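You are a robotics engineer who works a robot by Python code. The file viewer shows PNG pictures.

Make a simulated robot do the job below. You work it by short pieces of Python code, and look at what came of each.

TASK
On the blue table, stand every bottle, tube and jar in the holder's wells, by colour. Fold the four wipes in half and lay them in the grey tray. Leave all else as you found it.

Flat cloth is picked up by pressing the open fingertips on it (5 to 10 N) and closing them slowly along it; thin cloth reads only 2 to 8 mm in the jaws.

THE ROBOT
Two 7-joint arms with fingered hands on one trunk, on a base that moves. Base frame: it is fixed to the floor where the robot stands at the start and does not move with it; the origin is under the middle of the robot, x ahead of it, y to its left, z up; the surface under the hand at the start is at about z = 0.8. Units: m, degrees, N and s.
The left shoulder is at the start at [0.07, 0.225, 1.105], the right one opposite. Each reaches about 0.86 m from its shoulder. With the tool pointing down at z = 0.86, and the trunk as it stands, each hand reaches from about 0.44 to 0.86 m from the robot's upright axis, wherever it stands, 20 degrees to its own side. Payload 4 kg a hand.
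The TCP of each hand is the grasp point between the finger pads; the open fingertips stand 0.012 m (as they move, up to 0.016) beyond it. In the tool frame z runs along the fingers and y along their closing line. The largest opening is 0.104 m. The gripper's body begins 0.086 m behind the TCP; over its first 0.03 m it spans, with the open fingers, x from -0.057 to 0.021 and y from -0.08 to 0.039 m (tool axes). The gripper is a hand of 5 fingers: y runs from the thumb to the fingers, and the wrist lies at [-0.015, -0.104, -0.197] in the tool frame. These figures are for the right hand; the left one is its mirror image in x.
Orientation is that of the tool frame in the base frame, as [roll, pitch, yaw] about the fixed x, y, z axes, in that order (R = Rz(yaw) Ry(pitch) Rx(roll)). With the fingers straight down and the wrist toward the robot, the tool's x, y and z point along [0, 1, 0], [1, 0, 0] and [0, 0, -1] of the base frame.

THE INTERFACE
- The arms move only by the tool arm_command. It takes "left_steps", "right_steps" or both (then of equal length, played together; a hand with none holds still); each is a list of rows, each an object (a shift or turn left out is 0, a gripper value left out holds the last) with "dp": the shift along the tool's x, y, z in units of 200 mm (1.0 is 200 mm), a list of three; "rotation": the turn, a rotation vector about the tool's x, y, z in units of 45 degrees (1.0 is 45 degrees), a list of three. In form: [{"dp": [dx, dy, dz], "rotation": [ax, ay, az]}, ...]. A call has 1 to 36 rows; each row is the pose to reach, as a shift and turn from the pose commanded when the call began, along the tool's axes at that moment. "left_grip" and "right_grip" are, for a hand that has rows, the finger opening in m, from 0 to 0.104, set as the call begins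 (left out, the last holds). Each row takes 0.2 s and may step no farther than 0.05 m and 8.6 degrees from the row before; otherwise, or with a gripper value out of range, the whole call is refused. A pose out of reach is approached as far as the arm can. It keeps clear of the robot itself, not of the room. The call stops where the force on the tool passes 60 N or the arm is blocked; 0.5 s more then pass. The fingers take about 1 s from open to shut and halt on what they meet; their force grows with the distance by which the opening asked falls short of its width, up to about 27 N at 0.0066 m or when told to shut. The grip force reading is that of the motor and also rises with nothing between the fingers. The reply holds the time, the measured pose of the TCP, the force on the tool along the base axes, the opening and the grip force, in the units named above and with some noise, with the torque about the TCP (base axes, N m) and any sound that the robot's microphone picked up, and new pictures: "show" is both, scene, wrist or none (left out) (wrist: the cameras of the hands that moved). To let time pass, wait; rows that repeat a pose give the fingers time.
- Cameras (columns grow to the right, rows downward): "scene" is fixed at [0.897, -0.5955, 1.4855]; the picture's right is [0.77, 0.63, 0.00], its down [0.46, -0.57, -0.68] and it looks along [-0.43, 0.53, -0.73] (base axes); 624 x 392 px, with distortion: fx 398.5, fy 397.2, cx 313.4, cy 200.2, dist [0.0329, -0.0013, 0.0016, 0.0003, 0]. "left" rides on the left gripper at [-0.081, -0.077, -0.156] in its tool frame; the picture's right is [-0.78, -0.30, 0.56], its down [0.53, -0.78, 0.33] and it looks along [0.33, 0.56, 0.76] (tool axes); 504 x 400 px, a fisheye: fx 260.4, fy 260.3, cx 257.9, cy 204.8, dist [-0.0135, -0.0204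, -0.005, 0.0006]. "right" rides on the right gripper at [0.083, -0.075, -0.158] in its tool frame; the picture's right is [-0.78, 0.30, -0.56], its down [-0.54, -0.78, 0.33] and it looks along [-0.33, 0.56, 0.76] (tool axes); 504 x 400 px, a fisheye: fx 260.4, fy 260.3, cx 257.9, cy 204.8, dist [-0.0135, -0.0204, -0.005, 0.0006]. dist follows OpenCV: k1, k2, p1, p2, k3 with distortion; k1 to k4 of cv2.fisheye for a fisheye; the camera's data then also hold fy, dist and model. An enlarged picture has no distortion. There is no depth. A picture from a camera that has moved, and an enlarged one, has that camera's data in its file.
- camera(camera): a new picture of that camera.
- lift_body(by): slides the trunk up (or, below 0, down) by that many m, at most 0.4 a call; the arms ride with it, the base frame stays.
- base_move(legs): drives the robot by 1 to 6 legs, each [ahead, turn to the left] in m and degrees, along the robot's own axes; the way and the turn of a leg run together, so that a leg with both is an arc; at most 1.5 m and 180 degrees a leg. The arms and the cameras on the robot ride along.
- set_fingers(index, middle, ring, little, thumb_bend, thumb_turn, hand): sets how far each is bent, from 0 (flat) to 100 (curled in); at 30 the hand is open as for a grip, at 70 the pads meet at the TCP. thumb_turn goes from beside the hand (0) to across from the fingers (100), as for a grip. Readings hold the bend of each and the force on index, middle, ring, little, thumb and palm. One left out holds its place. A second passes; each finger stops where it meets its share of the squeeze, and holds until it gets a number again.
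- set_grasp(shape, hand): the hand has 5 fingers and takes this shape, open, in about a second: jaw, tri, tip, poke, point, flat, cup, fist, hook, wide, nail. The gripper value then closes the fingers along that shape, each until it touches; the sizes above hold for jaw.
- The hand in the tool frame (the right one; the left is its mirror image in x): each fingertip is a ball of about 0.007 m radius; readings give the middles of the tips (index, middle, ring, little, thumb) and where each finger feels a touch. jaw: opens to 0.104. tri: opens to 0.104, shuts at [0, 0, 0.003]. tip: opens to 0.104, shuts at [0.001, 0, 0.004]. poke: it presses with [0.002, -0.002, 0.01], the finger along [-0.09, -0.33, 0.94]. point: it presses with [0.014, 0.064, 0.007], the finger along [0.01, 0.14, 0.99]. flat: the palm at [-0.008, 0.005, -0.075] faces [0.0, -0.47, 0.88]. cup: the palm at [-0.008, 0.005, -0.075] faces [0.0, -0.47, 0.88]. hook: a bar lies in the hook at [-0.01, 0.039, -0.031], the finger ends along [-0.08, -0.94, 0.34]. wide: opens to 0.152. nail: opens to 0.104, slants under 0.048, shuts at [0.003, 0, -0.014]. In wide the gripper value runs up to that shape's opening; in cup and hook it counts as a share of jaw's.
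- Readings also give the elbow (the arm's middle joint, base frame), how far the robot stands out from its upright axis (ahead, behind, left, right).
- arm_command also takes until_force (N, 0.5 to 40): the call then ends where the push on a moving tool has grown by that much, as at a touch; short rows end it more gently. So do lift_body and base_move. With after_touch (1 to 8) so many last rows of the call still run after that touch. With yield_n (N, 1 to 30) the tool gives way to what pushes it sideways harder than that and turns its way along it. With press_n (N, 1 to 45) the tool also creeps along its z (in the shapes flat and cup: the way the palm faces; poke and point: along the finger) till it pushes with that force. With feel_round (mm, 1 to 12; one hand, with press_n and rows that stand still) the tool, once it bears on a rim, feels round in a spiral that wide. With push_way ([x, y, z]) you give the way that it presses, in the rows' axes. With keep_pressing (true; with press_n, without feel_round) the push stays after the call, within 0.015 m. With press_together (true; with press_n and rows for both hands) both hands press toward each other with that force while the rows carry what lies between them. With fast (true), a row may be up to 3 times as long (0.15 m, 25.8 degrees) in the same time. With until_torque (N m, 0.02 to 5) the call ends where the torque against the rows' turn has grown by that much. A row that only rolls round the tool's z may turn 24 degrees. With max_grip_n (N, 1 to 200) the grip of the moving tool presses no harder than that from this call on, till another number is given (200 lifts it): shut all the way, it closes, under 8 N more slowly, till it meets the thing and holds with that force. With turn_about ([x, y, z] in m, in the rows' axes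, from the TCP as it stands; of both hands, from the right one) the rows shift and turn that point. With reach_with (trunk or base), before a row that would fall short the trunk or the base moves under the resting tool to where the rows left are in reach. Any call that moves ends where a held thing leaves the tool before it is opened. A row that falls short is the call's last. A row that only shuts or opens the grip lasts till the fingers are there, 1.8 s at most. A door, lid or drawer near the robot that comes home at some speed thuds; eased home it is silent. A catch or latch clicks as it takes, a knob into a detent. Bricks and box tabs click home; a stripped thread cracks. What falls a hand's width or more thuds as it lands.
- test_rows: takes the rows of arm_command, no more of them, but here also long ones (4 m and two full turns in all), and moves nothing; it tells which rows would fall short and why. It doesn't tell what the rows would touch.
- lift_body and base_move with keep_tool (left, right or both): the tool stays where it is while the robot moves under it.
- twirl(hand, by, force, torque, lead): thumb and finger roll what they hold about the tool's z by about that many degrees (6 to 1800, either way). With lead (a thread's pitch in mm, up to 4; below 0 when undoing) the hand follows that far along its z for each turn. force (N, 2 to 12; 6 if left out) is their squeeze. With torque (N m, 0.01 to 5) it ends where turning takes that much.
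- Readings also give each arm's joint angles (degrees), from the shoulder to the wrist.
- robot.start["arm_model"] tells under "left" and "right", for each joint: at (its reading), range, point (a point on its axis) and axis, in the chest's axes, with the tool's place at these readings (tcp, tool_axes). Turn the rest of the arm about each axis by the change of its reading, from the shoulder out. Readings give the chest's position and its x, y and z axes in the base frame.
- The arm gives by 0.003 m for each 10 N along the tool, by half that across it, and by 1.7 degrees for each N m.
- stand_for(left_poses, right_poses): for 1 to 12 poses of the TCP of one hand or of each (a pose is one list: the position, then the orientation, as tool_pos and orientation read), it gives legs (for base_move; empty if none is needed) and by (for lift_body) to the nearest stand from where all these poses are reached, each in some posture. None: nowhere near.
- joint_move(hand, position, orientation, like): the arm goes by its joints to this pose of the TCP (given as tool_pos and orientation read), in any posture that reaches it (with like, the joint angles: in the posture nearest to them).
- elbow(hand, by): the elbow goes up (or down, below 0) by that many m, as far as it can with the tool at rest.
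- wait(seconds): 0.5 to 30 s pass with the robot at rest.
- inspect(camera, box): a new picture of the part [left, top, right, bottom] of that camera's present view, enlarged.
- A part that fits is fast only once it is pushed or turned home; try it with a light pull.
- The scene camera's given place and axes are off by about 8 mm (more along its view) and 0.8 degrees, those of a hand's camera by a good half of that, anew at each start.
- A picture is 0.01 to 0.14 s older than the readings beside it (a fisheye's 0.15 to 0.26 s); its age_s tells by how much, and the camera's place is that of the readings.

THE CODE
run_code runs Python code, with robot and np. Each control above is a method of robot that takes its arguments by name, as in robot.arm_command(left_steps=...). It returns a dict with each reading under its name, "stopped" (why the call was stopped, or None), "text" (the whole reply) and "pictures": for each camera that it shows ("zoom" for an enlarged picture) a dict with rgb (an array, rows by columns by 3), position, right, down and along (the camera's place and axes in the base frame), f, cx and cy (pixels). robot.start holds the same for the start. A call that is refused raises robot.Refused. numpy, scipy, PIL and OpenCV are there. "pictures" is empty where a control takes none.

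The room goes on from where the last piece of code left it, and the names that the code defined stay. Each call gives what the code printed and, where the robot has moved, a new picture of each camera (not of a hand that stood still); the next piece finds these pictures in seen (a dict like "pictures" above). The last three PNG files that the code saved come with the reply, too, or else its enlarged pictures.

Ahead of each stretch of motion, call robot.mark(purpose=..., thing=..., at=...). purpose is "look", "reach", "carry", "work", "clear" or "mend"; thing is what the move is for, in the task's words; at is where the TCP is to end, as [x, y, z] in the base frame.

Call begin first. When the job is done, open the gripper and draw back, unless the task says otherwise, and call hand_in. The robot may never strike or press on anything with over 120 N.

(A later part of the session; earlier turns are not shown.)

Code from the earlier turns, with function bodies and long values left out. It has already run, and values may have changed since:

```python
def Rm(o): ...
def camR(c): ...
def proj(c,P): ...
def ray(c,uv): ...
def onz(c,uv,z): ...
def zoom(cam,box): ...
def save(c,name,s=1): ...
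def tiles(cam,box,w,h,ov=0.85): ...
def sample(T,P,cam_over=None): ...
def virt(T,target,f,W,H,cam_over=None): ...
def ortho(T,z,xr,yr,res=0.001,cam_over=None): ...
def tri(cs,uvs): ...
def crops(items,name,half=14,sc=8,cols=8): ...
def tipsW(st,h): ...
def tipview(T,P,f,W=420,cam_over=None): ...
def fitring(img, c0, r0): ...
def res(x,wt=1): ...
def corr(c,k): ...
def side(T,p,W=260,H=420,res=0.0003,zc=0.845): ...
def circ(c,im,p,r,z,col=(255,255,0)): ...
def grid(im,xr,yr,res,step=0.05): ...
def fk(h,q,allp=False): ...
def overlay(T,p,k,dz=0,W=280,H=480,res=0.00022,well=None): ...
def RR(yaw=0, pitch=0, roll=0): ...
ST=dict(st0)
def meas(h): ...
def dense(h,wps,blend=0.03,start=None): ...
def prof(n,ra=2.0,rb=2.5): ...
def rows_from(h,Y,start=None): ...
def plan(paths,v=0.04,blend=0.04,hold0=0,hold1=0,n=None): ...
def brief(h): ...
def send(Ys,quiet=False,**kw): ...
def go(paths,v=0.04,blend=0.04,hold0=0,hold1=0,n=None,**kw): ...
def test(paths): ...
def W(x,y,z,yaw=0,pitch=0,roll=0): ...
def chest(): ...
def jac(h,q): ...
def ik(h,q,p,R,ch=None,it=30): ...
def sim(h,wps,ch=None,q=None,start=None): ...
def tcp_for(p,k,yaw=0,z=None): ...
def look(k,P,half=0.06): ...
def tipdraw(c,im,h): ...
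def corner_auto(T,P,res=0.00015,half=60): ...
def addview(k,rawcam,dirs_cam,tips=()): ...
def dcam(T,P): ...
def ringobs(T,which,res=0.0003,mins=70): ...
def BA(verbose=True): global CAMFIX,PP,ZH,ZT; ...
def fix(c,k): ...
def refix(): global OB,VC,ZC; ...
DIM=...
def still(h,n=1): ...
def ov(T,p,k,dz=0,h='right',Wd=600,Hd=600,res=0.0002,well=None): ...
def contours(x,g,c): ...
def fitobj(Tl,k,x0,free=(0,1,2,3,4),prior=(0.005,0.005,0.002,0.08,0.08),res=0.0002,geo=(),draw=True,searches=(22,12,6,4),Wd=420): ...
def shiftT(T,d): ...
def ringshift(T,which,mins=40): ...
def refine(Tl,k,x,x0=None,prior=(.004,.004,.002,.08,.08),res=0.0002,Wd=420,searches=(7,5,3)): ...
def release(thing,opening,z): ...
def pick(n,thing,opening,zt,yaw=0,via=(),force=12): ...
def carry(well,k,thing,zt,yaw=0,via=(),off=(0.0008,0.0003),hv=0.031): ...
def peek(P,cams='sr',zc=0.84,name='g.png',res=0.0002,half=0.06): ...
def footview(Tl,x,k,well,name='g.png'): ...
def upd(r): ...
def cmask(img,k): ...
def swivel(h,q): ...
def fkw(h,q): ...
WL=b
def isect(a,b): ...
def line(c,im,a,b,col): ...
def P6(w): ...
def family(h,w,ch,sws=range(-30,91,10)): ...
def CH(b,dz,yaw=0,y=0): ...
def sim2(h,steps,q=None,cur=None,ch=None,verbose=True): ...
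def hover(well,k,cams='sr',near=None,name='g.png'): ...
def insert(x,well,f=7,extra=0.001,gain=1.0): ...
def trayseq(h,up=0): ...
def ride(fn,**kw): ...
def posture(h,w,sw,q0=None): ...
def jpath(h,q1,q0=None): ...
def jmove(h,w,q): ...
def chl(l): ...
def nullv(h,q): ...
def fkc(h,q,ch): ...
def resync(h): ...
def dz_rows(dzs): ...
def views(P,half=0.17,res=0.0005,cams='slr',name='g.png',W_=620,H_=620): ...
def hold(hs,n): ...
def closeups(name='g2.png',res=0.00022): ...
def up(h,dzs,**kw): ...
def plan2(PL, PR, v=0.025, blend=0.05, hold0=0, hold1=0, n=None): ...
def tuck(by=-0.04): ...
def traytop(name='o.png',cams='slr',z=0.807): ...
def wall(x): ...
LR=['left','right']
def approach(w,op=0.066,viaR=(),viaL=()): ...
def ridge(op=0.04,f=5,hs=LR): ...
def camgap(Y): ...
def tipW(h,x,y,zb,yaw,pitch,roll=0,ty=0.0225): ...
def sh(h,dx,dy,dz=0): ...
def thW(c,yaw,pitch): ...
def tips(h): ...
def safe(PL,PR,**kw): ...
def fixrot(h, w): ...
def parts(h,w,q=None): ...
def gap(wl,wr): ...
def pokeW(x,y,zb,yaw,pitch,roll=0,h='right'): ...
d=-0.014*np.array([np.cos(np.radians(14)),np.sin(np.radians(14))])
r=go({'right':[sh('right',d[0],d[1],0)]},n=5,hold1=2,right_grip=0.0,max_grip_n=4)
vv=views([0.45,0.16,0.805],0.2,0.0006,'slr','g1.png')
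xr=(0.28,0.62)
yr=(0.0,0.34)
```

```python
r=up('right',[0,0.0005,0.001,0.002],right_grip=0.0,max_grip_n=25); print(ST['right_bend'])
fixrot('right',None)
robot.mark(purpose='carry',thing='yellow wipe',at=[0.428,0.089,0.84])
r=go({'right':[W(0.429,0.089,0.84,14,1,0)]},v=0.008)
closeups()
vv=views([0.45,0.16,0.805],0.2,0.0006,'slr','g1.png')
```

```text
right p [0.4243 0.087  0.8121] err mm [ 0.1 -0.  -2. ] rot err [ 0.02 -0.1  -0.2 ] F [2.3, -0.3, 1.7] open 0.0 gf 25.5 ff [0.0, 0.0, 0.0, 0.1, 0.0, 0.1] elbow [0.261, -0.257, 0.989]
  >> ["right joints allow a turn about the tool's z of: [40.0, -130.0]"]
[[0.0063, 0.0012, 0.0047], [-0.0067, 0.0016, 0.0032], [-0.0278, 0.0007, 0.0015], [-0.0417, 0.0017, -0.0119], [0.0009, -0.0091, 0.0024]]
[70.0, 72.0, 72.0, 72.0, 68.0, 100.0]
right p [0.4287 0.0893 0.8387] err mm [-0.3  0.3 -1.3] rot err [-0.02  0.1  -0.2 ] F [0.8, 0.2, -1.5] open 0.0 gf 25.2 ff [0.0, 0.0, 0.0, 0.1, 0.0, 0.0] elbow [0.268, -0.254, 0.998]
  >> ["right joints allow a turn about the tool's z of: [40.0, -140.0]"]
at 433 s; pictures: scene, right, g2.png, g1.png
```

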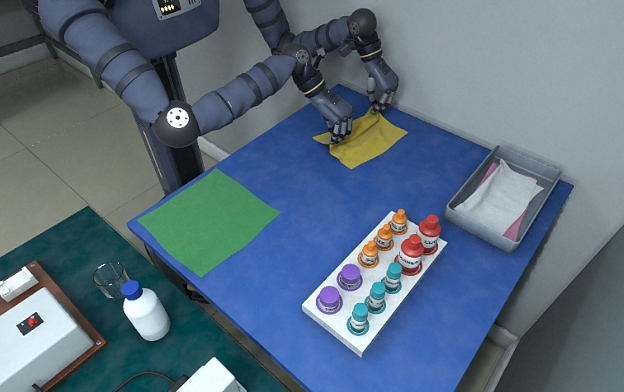

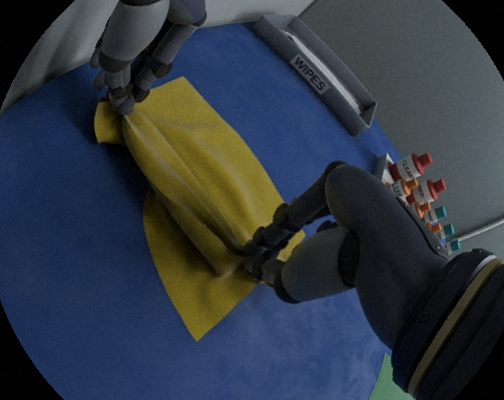

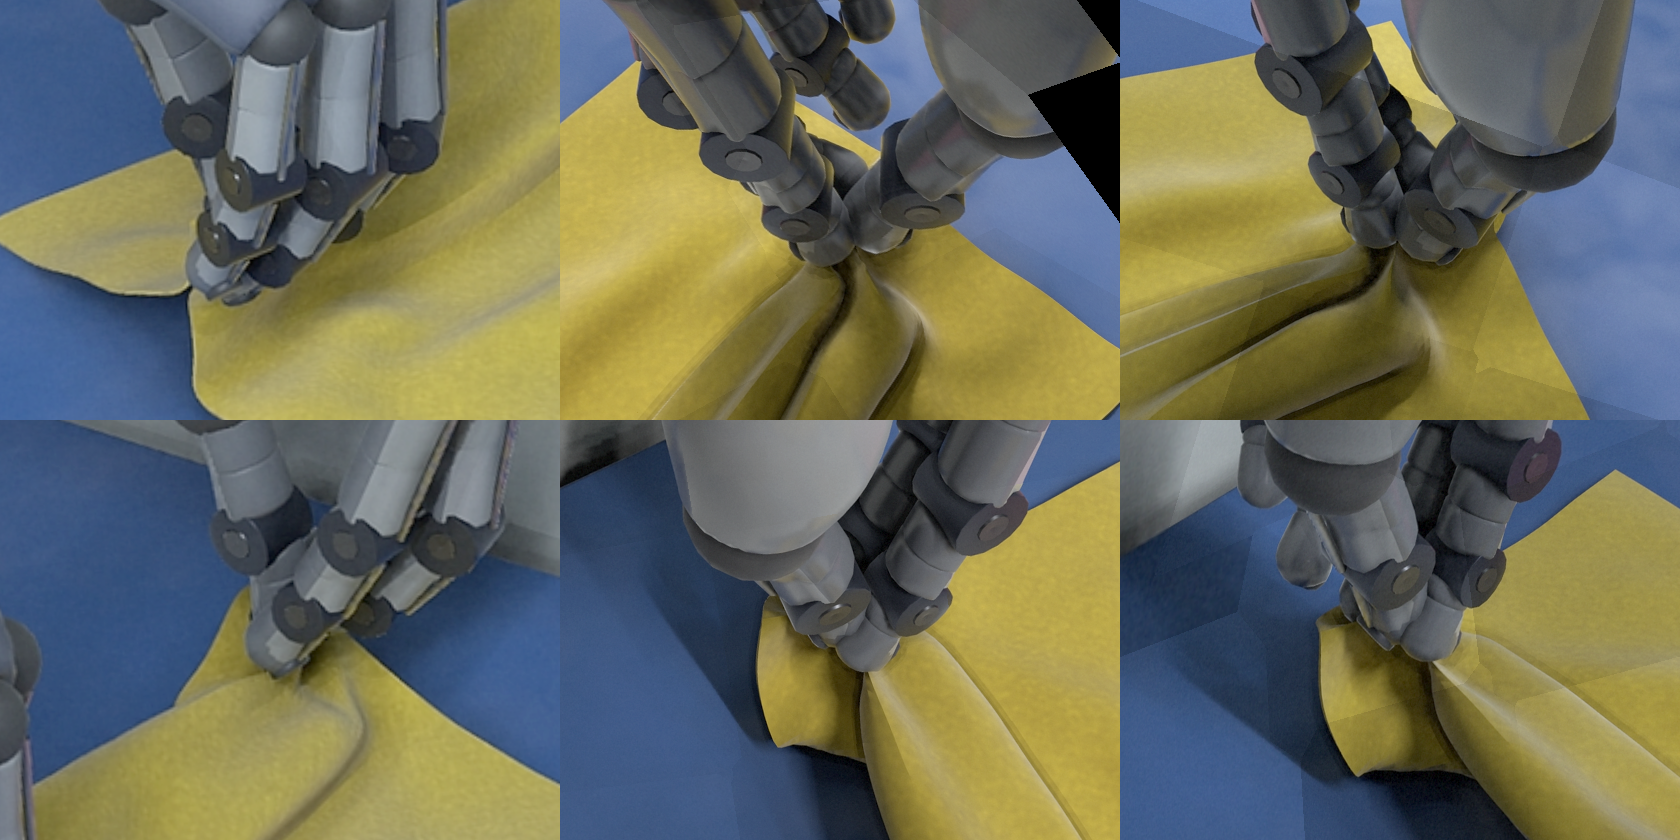

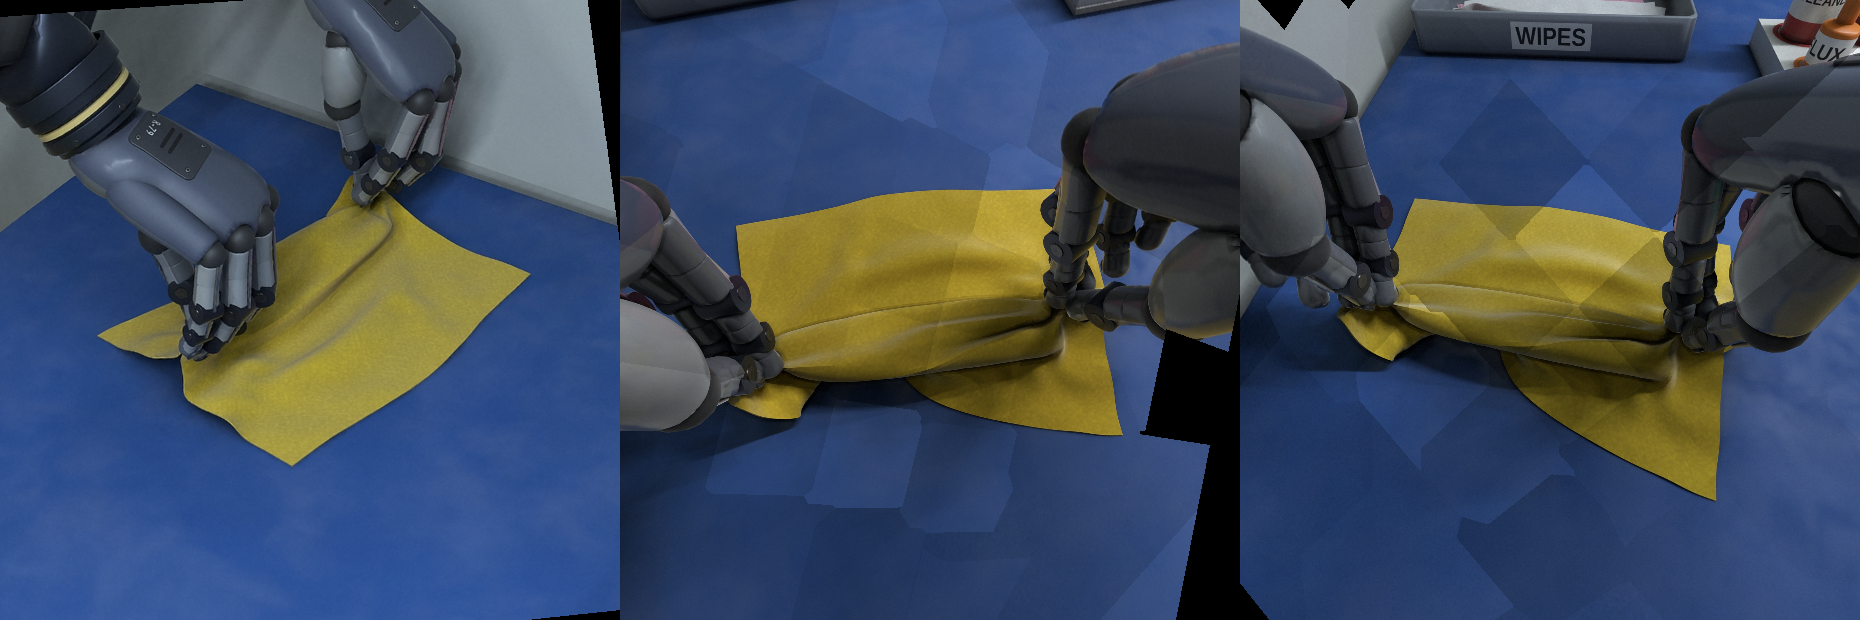

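```python
for h in LR: fixrot(h,None)
PL=[W(0.436,0.250,0.90,3,-3,-2),W(0.47,0.246,0.975,5,8,0)]; PR=[W(0.433,0.089,0.902,17,5,0),W(0.472,0.085,0.98,22,16,0)]
Y=plan2(PL,PR,v=0.018); print(camgap(Y),len(Y['left']),gap(PL[-1],PR[-1]))
sim2('left',PL)
robot.mark(purpose='carry',thing='yellow wipe',at=[0.47,0.165,0.978])
r=send(Y)
vv=views([0.47,0.165,0.91],0.2,0.0005,'slr','g.png')
```

```text
[0.057 0.056 0.056 0.056 0.056 0.057 0.058 0.059 0.059 0.06  0.06 ] 11 [(np.float64(0.021), 'cam', 'cam'), (np.float64(0.029), 'cam', 'mount'), (np.float64(0.029), 'mount', 'cam')]
[0.436 0.25  0.9  ] q [ 14  18   6 119  20 -99   8] sw 17 e 0.000 elb [0.1  0.28 0.9 ] wall 0.031 tab 0.053 chest 0.088 lim 16
[0.47  0.246 0.975] q [ 21  18   3 123  15 -99  10] sw 16 e 0.000 elb [0.14 0.28 0.92] wall 0.031 tab 0.061 chest 0.089 lim 16
left p [0.4701 0.2462 0.9749] err mm [ 0.1  0.2 -0.1] rot err [0.1  0.01 0.2 ] F [0.4, 0.8, -1.1] open 0.0 gf 25.3 ff [0.1, 0.0, 0.0, 0.0, 0.0, 0.0] elbow [0.139, 0.283, 0.92]
right p [0.4726 0.0856 0.9805] err mm [0.6 0.6 0.5] rot err [0.09 0.04 0.  ] F [1.2, 0.3, -1.0] open 0.0 gf 25.3 ff [0.0, 0.0, 0.0, 0.0, 0.1, 0.1] elbow [0.304, -0.282, 1.051]
  >> ["left joints allow a turn about the tool's z of: [220.0, -80.0]", "right joints allow a turn about the tool's z of: [50.0, -160.0]"]
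at 437 s; pictures: scene, right, left, g.png
```

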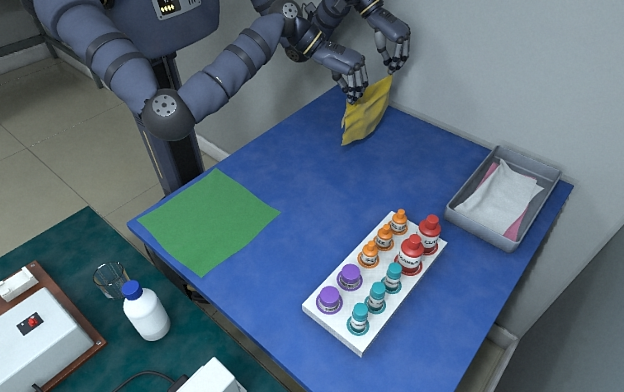

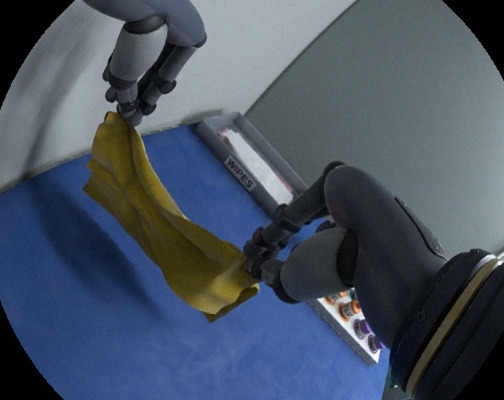

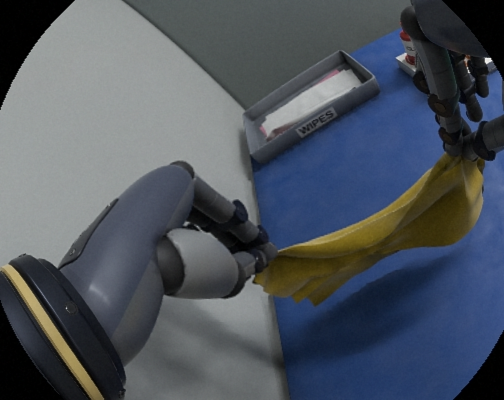

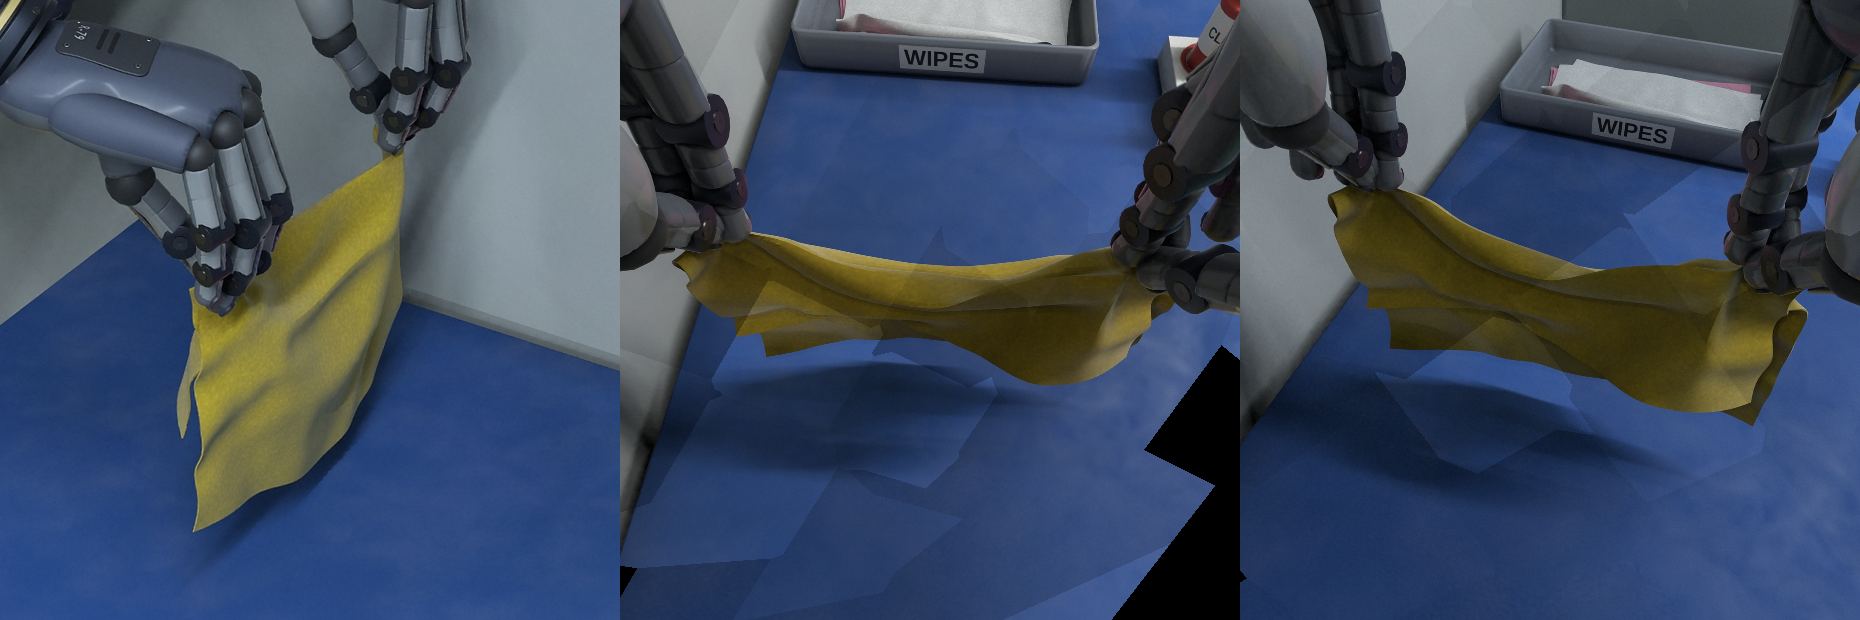

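```python
C=lambda s:[vv[c][1] for c in s]
print('FR',tri(C('sr'),[(194,531),(513,425)]))
print('NR',tri(C('sr'),[(183,438),(508,402)]))
print('FL',tri(C('lr'),[(146,356),(151,348)]))
print('NL',tri(C('lr'),[(118,335),(129,307)]))
save(np.hstack([(255*(vv[c][1]['rgb']/255.)**0.6).astype(np.uint8) for c in 'slr']),'g.png')
```

```text
FR (array([0.4714, 0.0483, 0.8511]), [1.4, 1.4])
NR (array([0.4591, 0.0623, 0.8928]), [0.4, 0.4])
FL (array([0.4604, 0.2699, 0.8379]), [0.8, 0.8])
NL (array([0.4578, 0.2686, 0.8857]), [0.6, 0.6])
at 437 s; pictures: g.png
```

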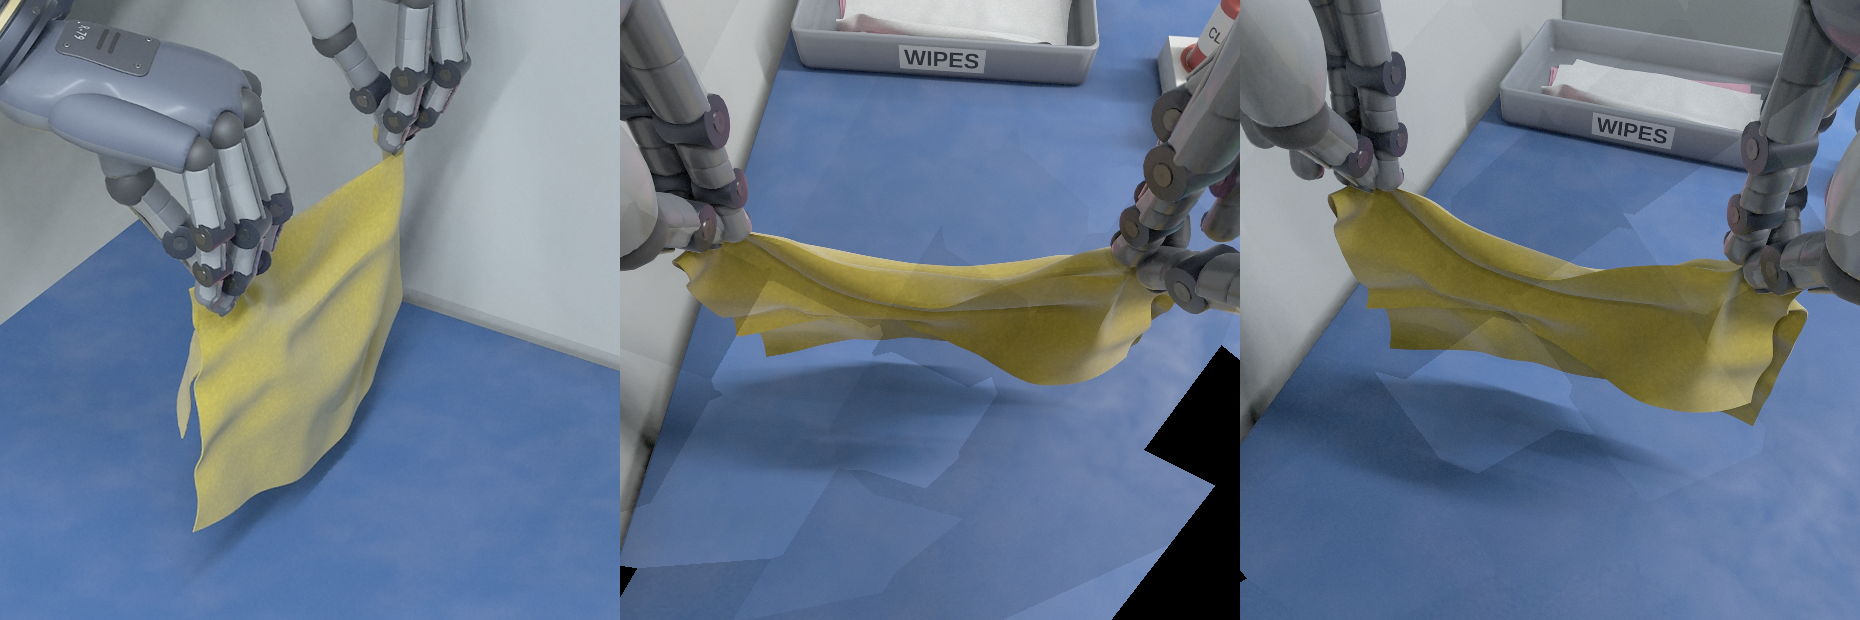

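```python
print([ (x,round(float(wall(x)),3)) for x in (0.1,0.2,0.3,0.4,0.5,0.7,0.9)])
LL=[W(0.785,0.257,0.965,8,22),W(0.80,0.257,0.915,8,24),W(0.84,0.257,0.875,8,29),W(0.875,0.257,0.84,8,35)]
for sw in (None,8,0):
    print('sw',sw)
    sim2('left',[W(0.535,0.255,0.995,8,22)]+([] if sw is None else [('s',sw)])+[(None,[0.25,0,0])]+LL)
RRp=[W(0.787,0.089,0.965,24,29),W(0.802,0.089,0.915,24,31),W(0.842,0.089,0.875,24,36),W(0.877,0.089,0.84,24,42)]
sim2('right',[W(0.537,0.087,0.995,24,29),(None,[0.25,0,0])]+RRp)
vv=views([0.84,0.17,0.815],0.17,0.0005,'slr','g.png')
```

```text
[(0.1, 0.361), (0.2, 0.359), (0.3, 0.357), (0.4, 0.355), (0.5, 0.352), (0.7, 0.348), (0.9, 0.343)]
sw None
[0.535 0.255 0.995] q [ 22  17   2 117   8 -81  11] sw 15 e 0.000 elb [0.15 0.27 0.92] wall 0.032 tab 0.071 chest 0.085 lim 22
[0.785 0.257 0.965] q [ 18  16   2 116   8 -75  11] sw 15 e 0.000 elb [0.38 0.27 0.91] wall 0.037 tab 0.062 chest 0.084 lim 28
[0.8   0.257 0.915] q [ 14  15   1 110   5 -63  11] sw 15 e 0.000 elb [0.35 0.26 0.9 ] wall 0.042 tab 0.051 chest 0.081 lim 31
[0.84  0.257 0.875] q [ 15  13   0  98   2 -47  12] sw 14 e 0.000 elb [0.36 0.25 0.9 ] wall 0.053 tab 0.049 chest 0.076 lim 36
[0.875 0.257 0.84 ] q [ 16  10   0  85  -3 -30  13] sw 11 e 0.000 elb [0.37 0.23 0.9 ] wall 0.066 tab 0.049 chest 0.071 lim 33
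sw 8
[0.535 0.255 0.995] q [ 22  17   2 117   8 -81  11] sw 15 e 0.000 elb [0.15 0.27 0.92] wall 0.032 tab 0.071 chest 0.085 lim 22
[0.785 0.257 0.965] q [ 19  11   6 116   6 -76   5] sw 8 e 0.000 elb [0.38 0.24 0.9 ] wall 0.064 tab 0.056 chest 0.073 lim 28
[0.8   0.257 0.915] q [ 14   9   6 110   4 -64   5] sw 8 e 0.000 elb [0.36 0.23 0.89] wall 0.064 tab 0.046 chest 0.070 lim 31
[0.84  0.257 0.875] q [ 15   8   5  98   2 -47   5] sw 7 e 0.000 elb [0.36 0.22 0.89] wall 0.065 tab 0.045 chest 0.067 lim 31
[0.875 0.257 0.84 ] q [ 16   6   5  85   0 -30   5] sw 5 e 0.000 elb [0.37 0.21 0.9 ] wall 0.066 tab 0.046 chest 0.064 lim 29
sw 0
[0.535 0.255 0.995] q [ 22  17   2 117   8 -81  11] sw 15 e 0.000 elb [0.15 0.27 0.92] wall 0.032 tab 0.071 chest 0.085 lim 22
[0.785 0.257 0.965] q [ 20   4  11 116   3 -77  -2] sw 0 e 0.000 elb [0.39 0.2  0.9 ] wall 0.064 tab 0.053 chest 0.060 lim 27
[0.8   0.257 0.915] q [ 15   3  11 110   3 -64  -3] sw 0 e 0.000 elb [0.36 0.2  0.89] wall 0.064 tab 0.043 chest 0.057 lim 26
[0.84  0.257 0.875] q [ 15   2  10  98   3 -48  -3] sw -1 e 0.000 elb [0.37 0.19 0.89] wall 0.065 tab 0.043 chest 0.056 lim 25
[0.875 0.257 0.84 ] q [ 17   2   9  85   3 -30  -4] sw -1 e 0.000 elb [0.37 0.19 0.89] wall 0.066 tab 0.045 chest 0.056 lim 25
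[0.537 0.087 0.995] q [ 61   8 -73  95   6 -67  61] sw 61 e 0.000 elb [ 0.3  -0.3   1.05] wall 0.310 tab 0.202 chest 0.070 lim 29
[0.787 0.089 0.965] q [ 59   7 -74  93   3 -64  63] sw 60 e 0.000 elb [ 0.54 -0.3   1.04] wall 0.312 tab 0.189 chest 0.071 lim 30
[0.802 0.089 0.915] q [ 54   7 -76  87  -5 -56  67] sw 59 e 0.000 elb [ 0.53 -0.3   1.02] wall 0.313 tab 0.167 chest 0.069 lim 30
[0.842 0.089 0.875] q [ 51   4 -76  73 -18 -43  75] sw 58 e 0.000 elb [ 0.52 -0.28  1.  ] wall 0.315 tab 0.152 chest 0.062 lim 27
[0.877 0.089 0.84 ] q [ 47  -1 -71  57 -41 -30  91] sw 52 e 0.000 elb [ 0.51 -0.25  0.98] wall 0.319 tab 0.136 chest 0.050 lim 22
at 437 s; pictures: g.png
```

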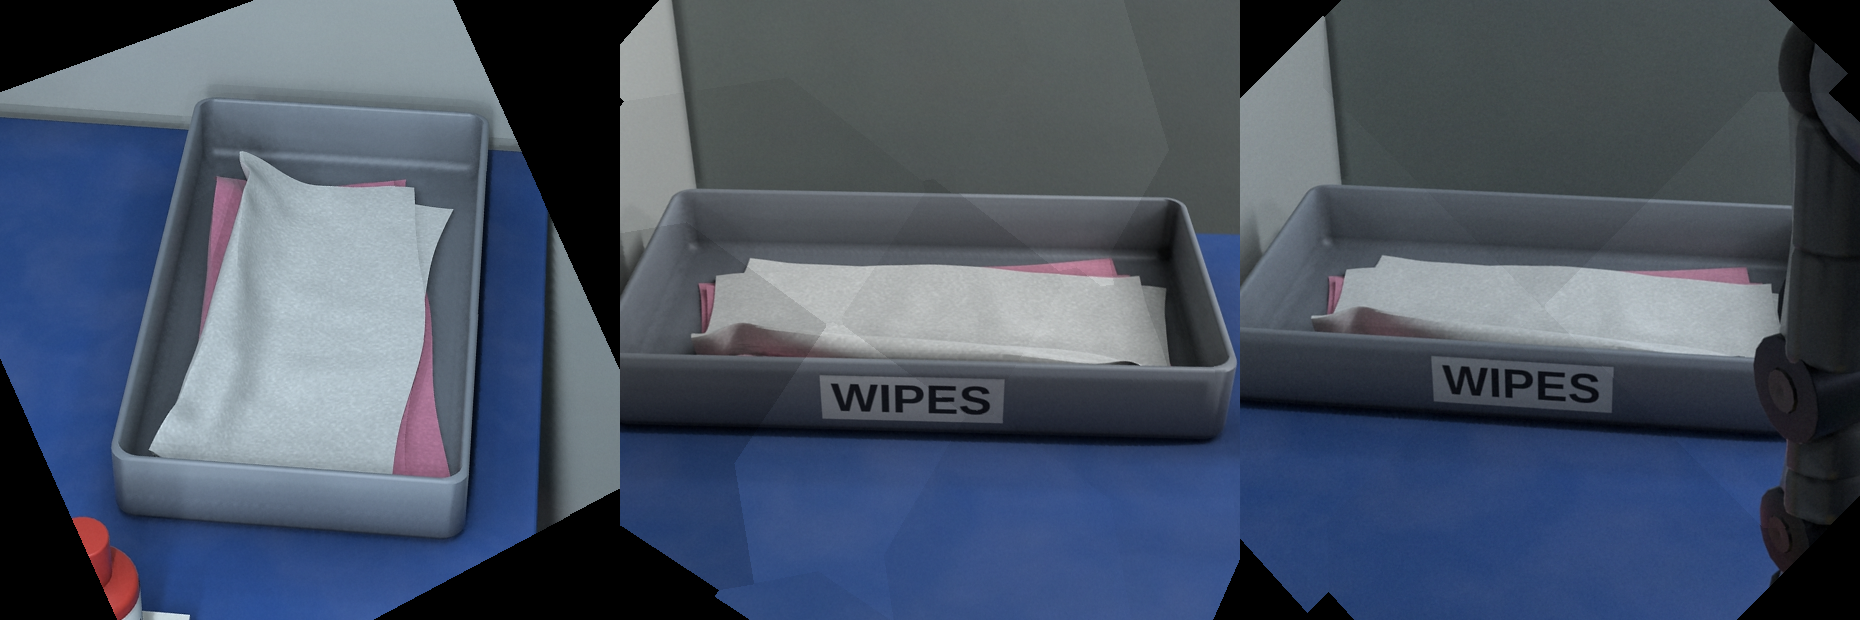

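```python
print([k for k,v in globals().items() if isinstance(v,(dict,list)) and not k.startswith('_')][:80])
vv=views([0.73,-0.1,0.86],0.12,0.0004,'slr','g.png')
```

```text
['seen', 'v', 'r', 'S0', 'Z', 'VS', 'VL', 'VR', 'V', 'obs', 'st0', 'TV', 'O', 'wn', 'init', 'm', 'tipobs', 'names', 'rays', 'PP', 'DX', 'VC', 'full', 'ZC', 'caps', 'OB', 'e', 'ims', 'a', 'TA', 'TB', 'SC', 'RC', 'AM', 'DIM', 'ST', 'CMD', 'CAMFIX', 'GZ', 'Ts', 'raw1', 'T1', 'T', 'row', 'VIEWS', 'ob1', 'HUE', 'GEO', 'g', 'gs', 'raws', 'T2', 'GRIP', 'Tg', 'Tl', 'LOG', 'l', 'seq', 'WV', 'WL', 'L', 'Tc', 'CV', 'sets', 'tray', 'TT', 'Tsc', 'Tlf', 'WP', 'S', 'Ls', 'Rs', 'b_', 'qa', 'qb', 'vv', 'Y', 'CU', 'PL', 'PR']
at 437 s; pictures: g.png
```

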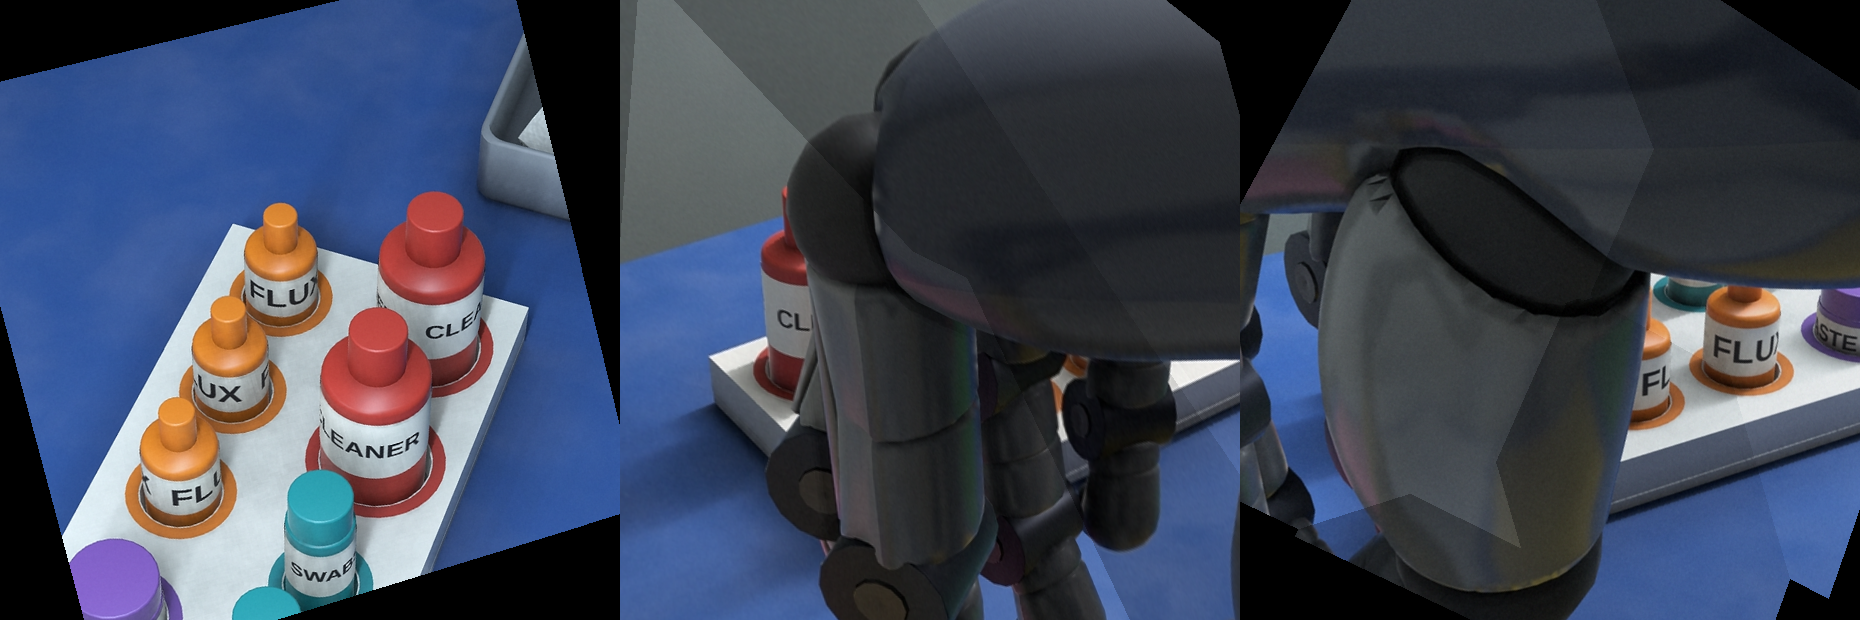

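```python
print(WL if len(str(WL))<900 else str(WL)[:900]); print(DIM)
tops=np.array([[0.685,-0.075,0.885],[0.685,-0.125,0.885],[0.685,-0.175,0.885],[0.755,-0.075,0.903],[0.755,-0.135,0.903],[0.76,-0.19,0.89]])
def clr(steps):
    q,cur,ch=sim2('right',steps,verbose=False); pts=fk('right',q,True)[2]@ch[1].T+ch[0]
    seg=np.r_[np.linspace(pts[3],pts[5],30),np.linspace(pts[5],cur[0]+cur[1]@[-0.015,-0.01,-0.06],20)]
    P,R=fk('right',q); e=np.linalg.norm(ch[0]+ch[1]@P-cur[0])
    return (np.linalg.norm(seg[:,None]-tops[None],axis=2).min()-0.045-0.012).round(3),pts[5].round(3),round(e,4),q.round(0)
for yaw in (18,24):
  for p in (15,20,25,30,36,42):
    print(yaw,p,clr([W(0.537,0.087,0.995,yaw,min(p,25)),(None,[0.25,0,0]),W(0.802,0.089,0.915,yaw,min(p,25)),W(0.885,0.089,0.838,yaw,p)]))
```

```text
{'position': array([0.5254, 0.041 , 1.1424]), 'right': array([ 0.8772, -0.4801,  0.    ]), 'down': array([-0.2663, -0.4866, -0.832 ]), 'along': array([ 0.3995,  0.7299, -0.5547]), 'f': 400, 'cx': 600.0, 'cy': 500.0, 'rgb': array([[[ 0,  0,  0],
        [ 0,  0,  0],
        [ 0,  0,  0],
        ...,
        [93, 98, 97],
        [93, 98, 98],
        [92, 98, 98]],

       [[ 0,  0,  0],
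        [ 0,  0,  0],
        [ 0,  0,  0],
        ...,
        [93, 98, 98],
        [93, 98, 98],
        [92, 98, 98]],

       [[ 0,  0,  0],
        [ 0,  0,  0],
        [ 0,  0,  0],
        ...,
        [92, 97, 97],
        [92, 97, 97],
        [92, 96, 97]],

       ...,

       [[ 0,  0,  0],
        [ 0,  0,  0],
        [ 0,  0,  0],
        ...,
        [ 0,  0,  0],
        [ 0,  0,  0],
        [ 0,  0,  0]],

       [[ 0,  0,  0],
        [ 0,  0,  0],
        [ 0,  0,  0],
        ..
{'t': {'r': 0.013, 'rc': 0.0117, 'top': 0.8725, 'sh': 0.857}, 'p': {'r': 0.018, 'rc': 0.017, 'top': 0.844, 'sh': 0.832}, 'r': {'r': 0.021, 'rc': 0.011, 'top': 0.898, 'sh': 0.87}, 'o': {'r': 0.015, 'rc': 0.0068, 'top': 0.867, 'sh': 0.8465}}
18 15 (np.float64(0.075), array([0.745, 0.028, 1.002]), np.float64(0.0), array([ 60.,  -9., -74.,  45.,  15., -44.,  54.]))
18 20 (np.float64(0.065), array([0.732, 0.024, 0.988]), np.float64(0.0), array([ 59.,  -7., -75.,  49.,   7., -42.,  61.]))
18 25 (np.float64(0.051), array([0.72 , 0.02 , 0.973]), np.float64(0.0), array([ 57.,  -5., -77.,  52.,  -2., -41.,  69.]))
18 30 (np.float64(0.037), array([0.71 , 0.016, 0.957]), np.float64(0.0), array([ 55.,  -4., -77.,  54., -12., -40.,  76.]))
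18 36 (np.float64(0.022), array([0.699, 0.013, 0.936]), np.float64(0.0), array([ 52.,  -4., -77.,  54., -25., -39.,  86.]))
18 42 (np.float64(0.009), array([0.69 , 0.01 , 0.915]), np.float64(0.0), array([ 50.,  -4., -77.,  53., -39., -38.,  97.]))
24 15 (np.float64(0.067), array([0.752, 0.014, 1.002]), np.float64(0.0), array([ 61.,  -7., -73.,  46.,  21., -40.,  45.]))
24 20 (np.float64(0.056), array([0.74 , 0.008, 0.988]), np.float64(0.0), array([ 59.,  -5., -75.,  50.,  13., -37.,  53.]))
24 25 (np.float64(0.046), array([0.728, 0.003, 0.973]), np.float64(0.0), array([ 57.,  -3., -76.,  53.,   3., -35.,  62.]))
24 30 (np.float64(0.03), array([ 0.718, -0.002,  0.957]), np.float64(0.0), array([ 54.,  -2., -75.,  54.,  -9., -33.,  69.]))
24 36 (np.float64(0.012), array([ 0.708, -0.006,  0.936]), np.float64(0.0), array([ 50.,  -2., -72.,  55., -24., -30.,  79.]))
24 42 (np.float64(-0.005), array([ 0.7  , -0.01 ,  0.915]), np.float64(0.0), array([ 46.,  -2., -69.,  54., -43., -28.,  90.]))
at 437 s; pictures: none, as the robot has not moved
```

```python
robot.mark(purpose='carry',thing='yellow wipe',at=[0.786,0.173,0.99])
Y=plan2([W(0.535,0.257,0.992,6,17)],[W(0.537,0.089,0.988,22,24)],v=0.02); print(camgap(Y))
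r=send(Y)
r=ride(robot.base_move,legs=[[0.25,0]])
for h in LR: fixrot(h,None)
vv=views([0.79,0.17,0.88],0.2,0.0005,'slr','g.png')
```

```text
[0.06  0.061 0.063 0.064 0.065 0.066]
left p [0.5349 0.2574 0.992 ] err mm [-0.1  0.4  0. ] rot err [0.  0.  0.1] F [0.3, 1.0, -1.3] open 0.0 gf 24.9 ff [0.0, 0.0, 0.0, 0.1, 0.0, 0.0] elbow [0.159, 0.279, 0.929]
right p [0.5371 0.0889 0.988 ] err mm [ 0.1 -0.1  0. ] rot err [0.15 0.17 0.1 ] F [-0.7, 1.5, 0.2] open 0.0 gf 25.1 ff [0.0, 0.0, 0.0, 0.1, 0.1, 0.0] elbow [0.307, -0.285, 1.057]
  >> ["left joints allow a turn about the tool's z of: [210.0, -110.0]", "right joints allow a turn about the tool's z of: [60.0, -140.0]"]
left p [0.7875 0.2564 0.9912] err mm [-0.2  0.4 -0.1] rot err [ 0.01 -0.06  0.09] F [0.2, 1.0, -0.8] open 0.0 gf 24.9 ff [0.0, 0.0, 0.1, 0.1, 0.0, 0.0] elbow [0.411, 0.279, 0.929]
right p [0.7895 0.088  0.987 ] err mm [ 0.3  0.1 -0.3] rot err [0.15 0.11 0.09] F [0.0, 0.6, 0.7] open 0.0 gf 25.1 ff [0.1, 0.0, 0.0, 0.0, 0.0, 0.0] elbow [0.557, -0.285, 1.056]
stopped None chest [ 0.192  -0.0493  1.2041] [0.192, -0.0476, -0.0] [0.63, 0.27, 0.39, 0.31] 440.6
at 442 s; pictures: scene, right, left, g.png
```

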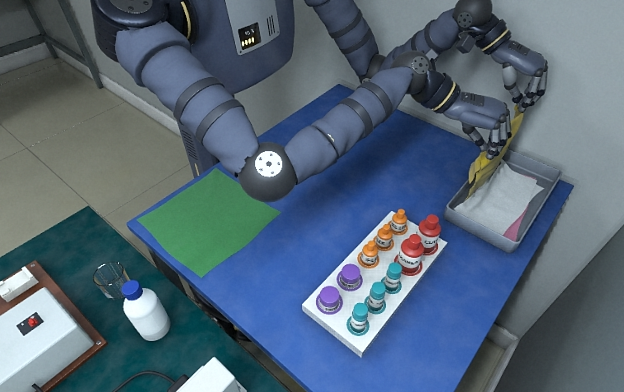

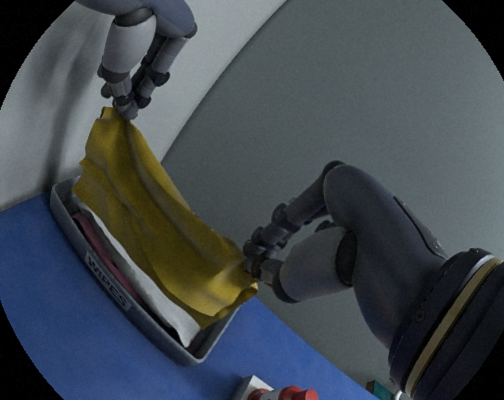

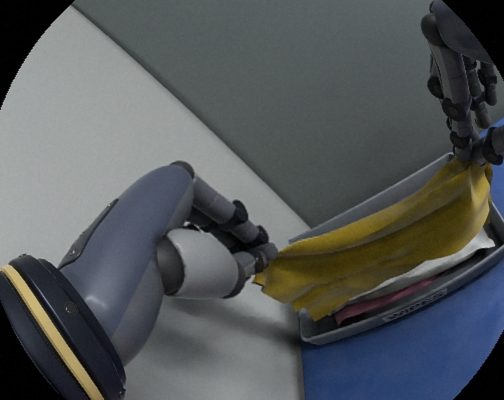

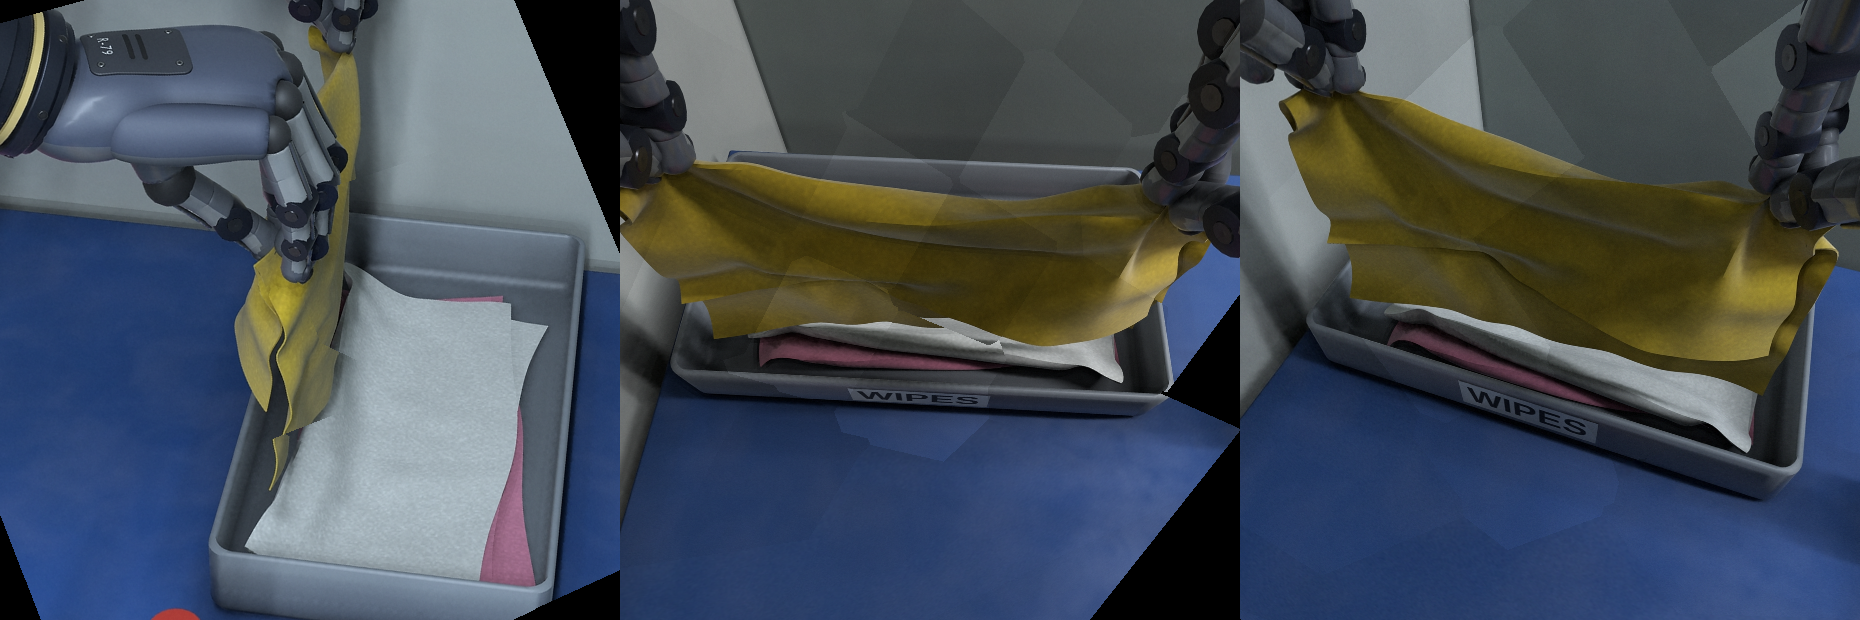

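```python
print('FR',tri(C('sr'),[(271,490),(522,393)]))
print('NR',tri(C('sr'),[(266,412),(528,355)]))
print('FL',tri(C('lr'),[(94,338),(111,299)]))
print('NL',tri(C('lr'),[(62,303),(89,243)]))
print('wL',tri(C('lr'),[(129,335),(145,310)]))
print('wR',tri(C('slr'),[(246,548),(502,381),(510,451)]))
print('pL',tri(C('lr'),[(140,362),(149,343)]))
vv=views([0.79,0.17,0.88],0.2,0.0005,'slr','g.png')
```

```text
FR (array([0.7885, 0.0599, 0.8594]), [0.5, 0.5])
NR (array([0.7842, 0.0687, 0.8981]), [0.9, 0.9])
FL (array([0.7817, 0.2872, 0.8523]), [0.3, 0.3])
NL (array([0.7798, 0.2832, 0.9009]), [0.4, 0.4])
wL (array([0.7906, 0.2747, 0.836 ]), [0.4, 0.4])
wR (array([0.7758, 0.0559, 0.8229]), [0.7, 1.4, 1.6])
pL (array([0.7822, 0.2735, 0.8131]), [0.6, 0.6])
at 442 s; pictures: g.png
```

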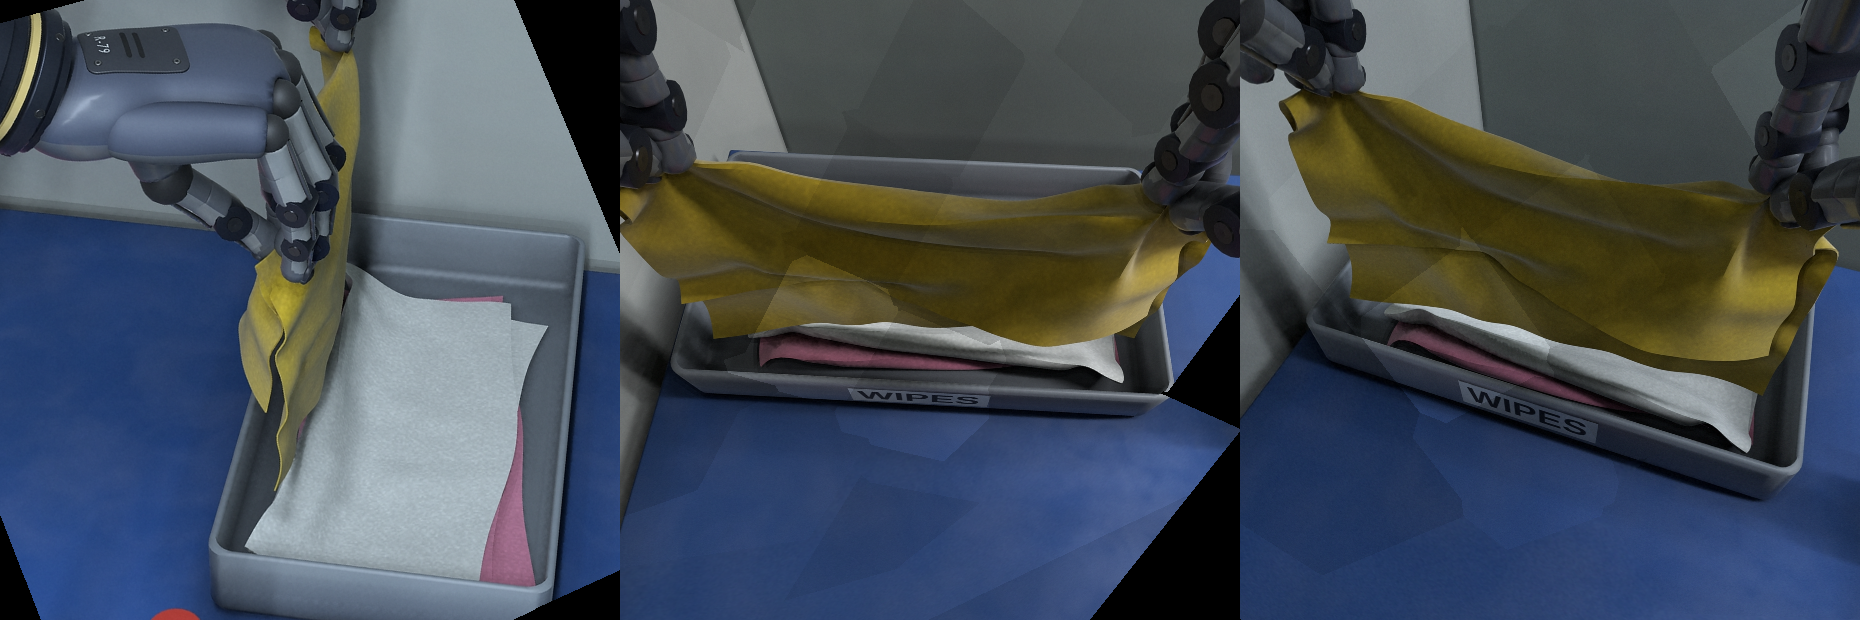

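```python
robot.mark(purpose='carry',thing='yellow wipe',at=[0.887,0.173,0.84])
PL=[W(0.796,0.2565,0.972,6,17),W(0.806,0.2565,0.952,6,17),W(0.810,0.2565,0.925,6,17)]
PR=[W(0.794,0.088,0.950,22,24),W(0.803,0.088,0.932,22,24),W(0.808,0.088,0.910,22,24)]
Y=plan2(PL,PR,v=0.012,blend=0.02); print(camgap(Y))
r=send(Y)
vv=views([0.80,0.17,0.86],0.2,0.00045,'slr','g.png')
```

```text
[0.066 0.068 0.071 0.074 0.075 0.075 0.074 0.073 0.073 0.072]
left p [0.8087 0.2565 0.9256] err mm [-1.3  0.   0.6] rot err [-0.   0.  -0.1] F [0.8, 0.1, -0.7] open 0.0 gf 24.9 ff [0.1, 0.1, 0.0, 0.1, 0.0, 0.1] elbow [0.39, 0.27, 0.915]
right p [0.8071 0.0873 0.9104] err mm [-0.9 -0.7  0.4] rot err [ 0.06  0.13 -0.2 ] F [0.3, 0.3, 0.4] open 0.0 gf 25.2 ff [0.1, 0.0, 0.0, 0.1, 0.1, 0.0] elbow [0.54, -0.282, 1.027]
  >> ["left joints allow a turn about the tool's z of: [200.0, -200.0]", "right joints allow a turn about the tool's z of: [50.0, -50.0]"]
at 445 s; pictures: scene, right, left, g.png
```

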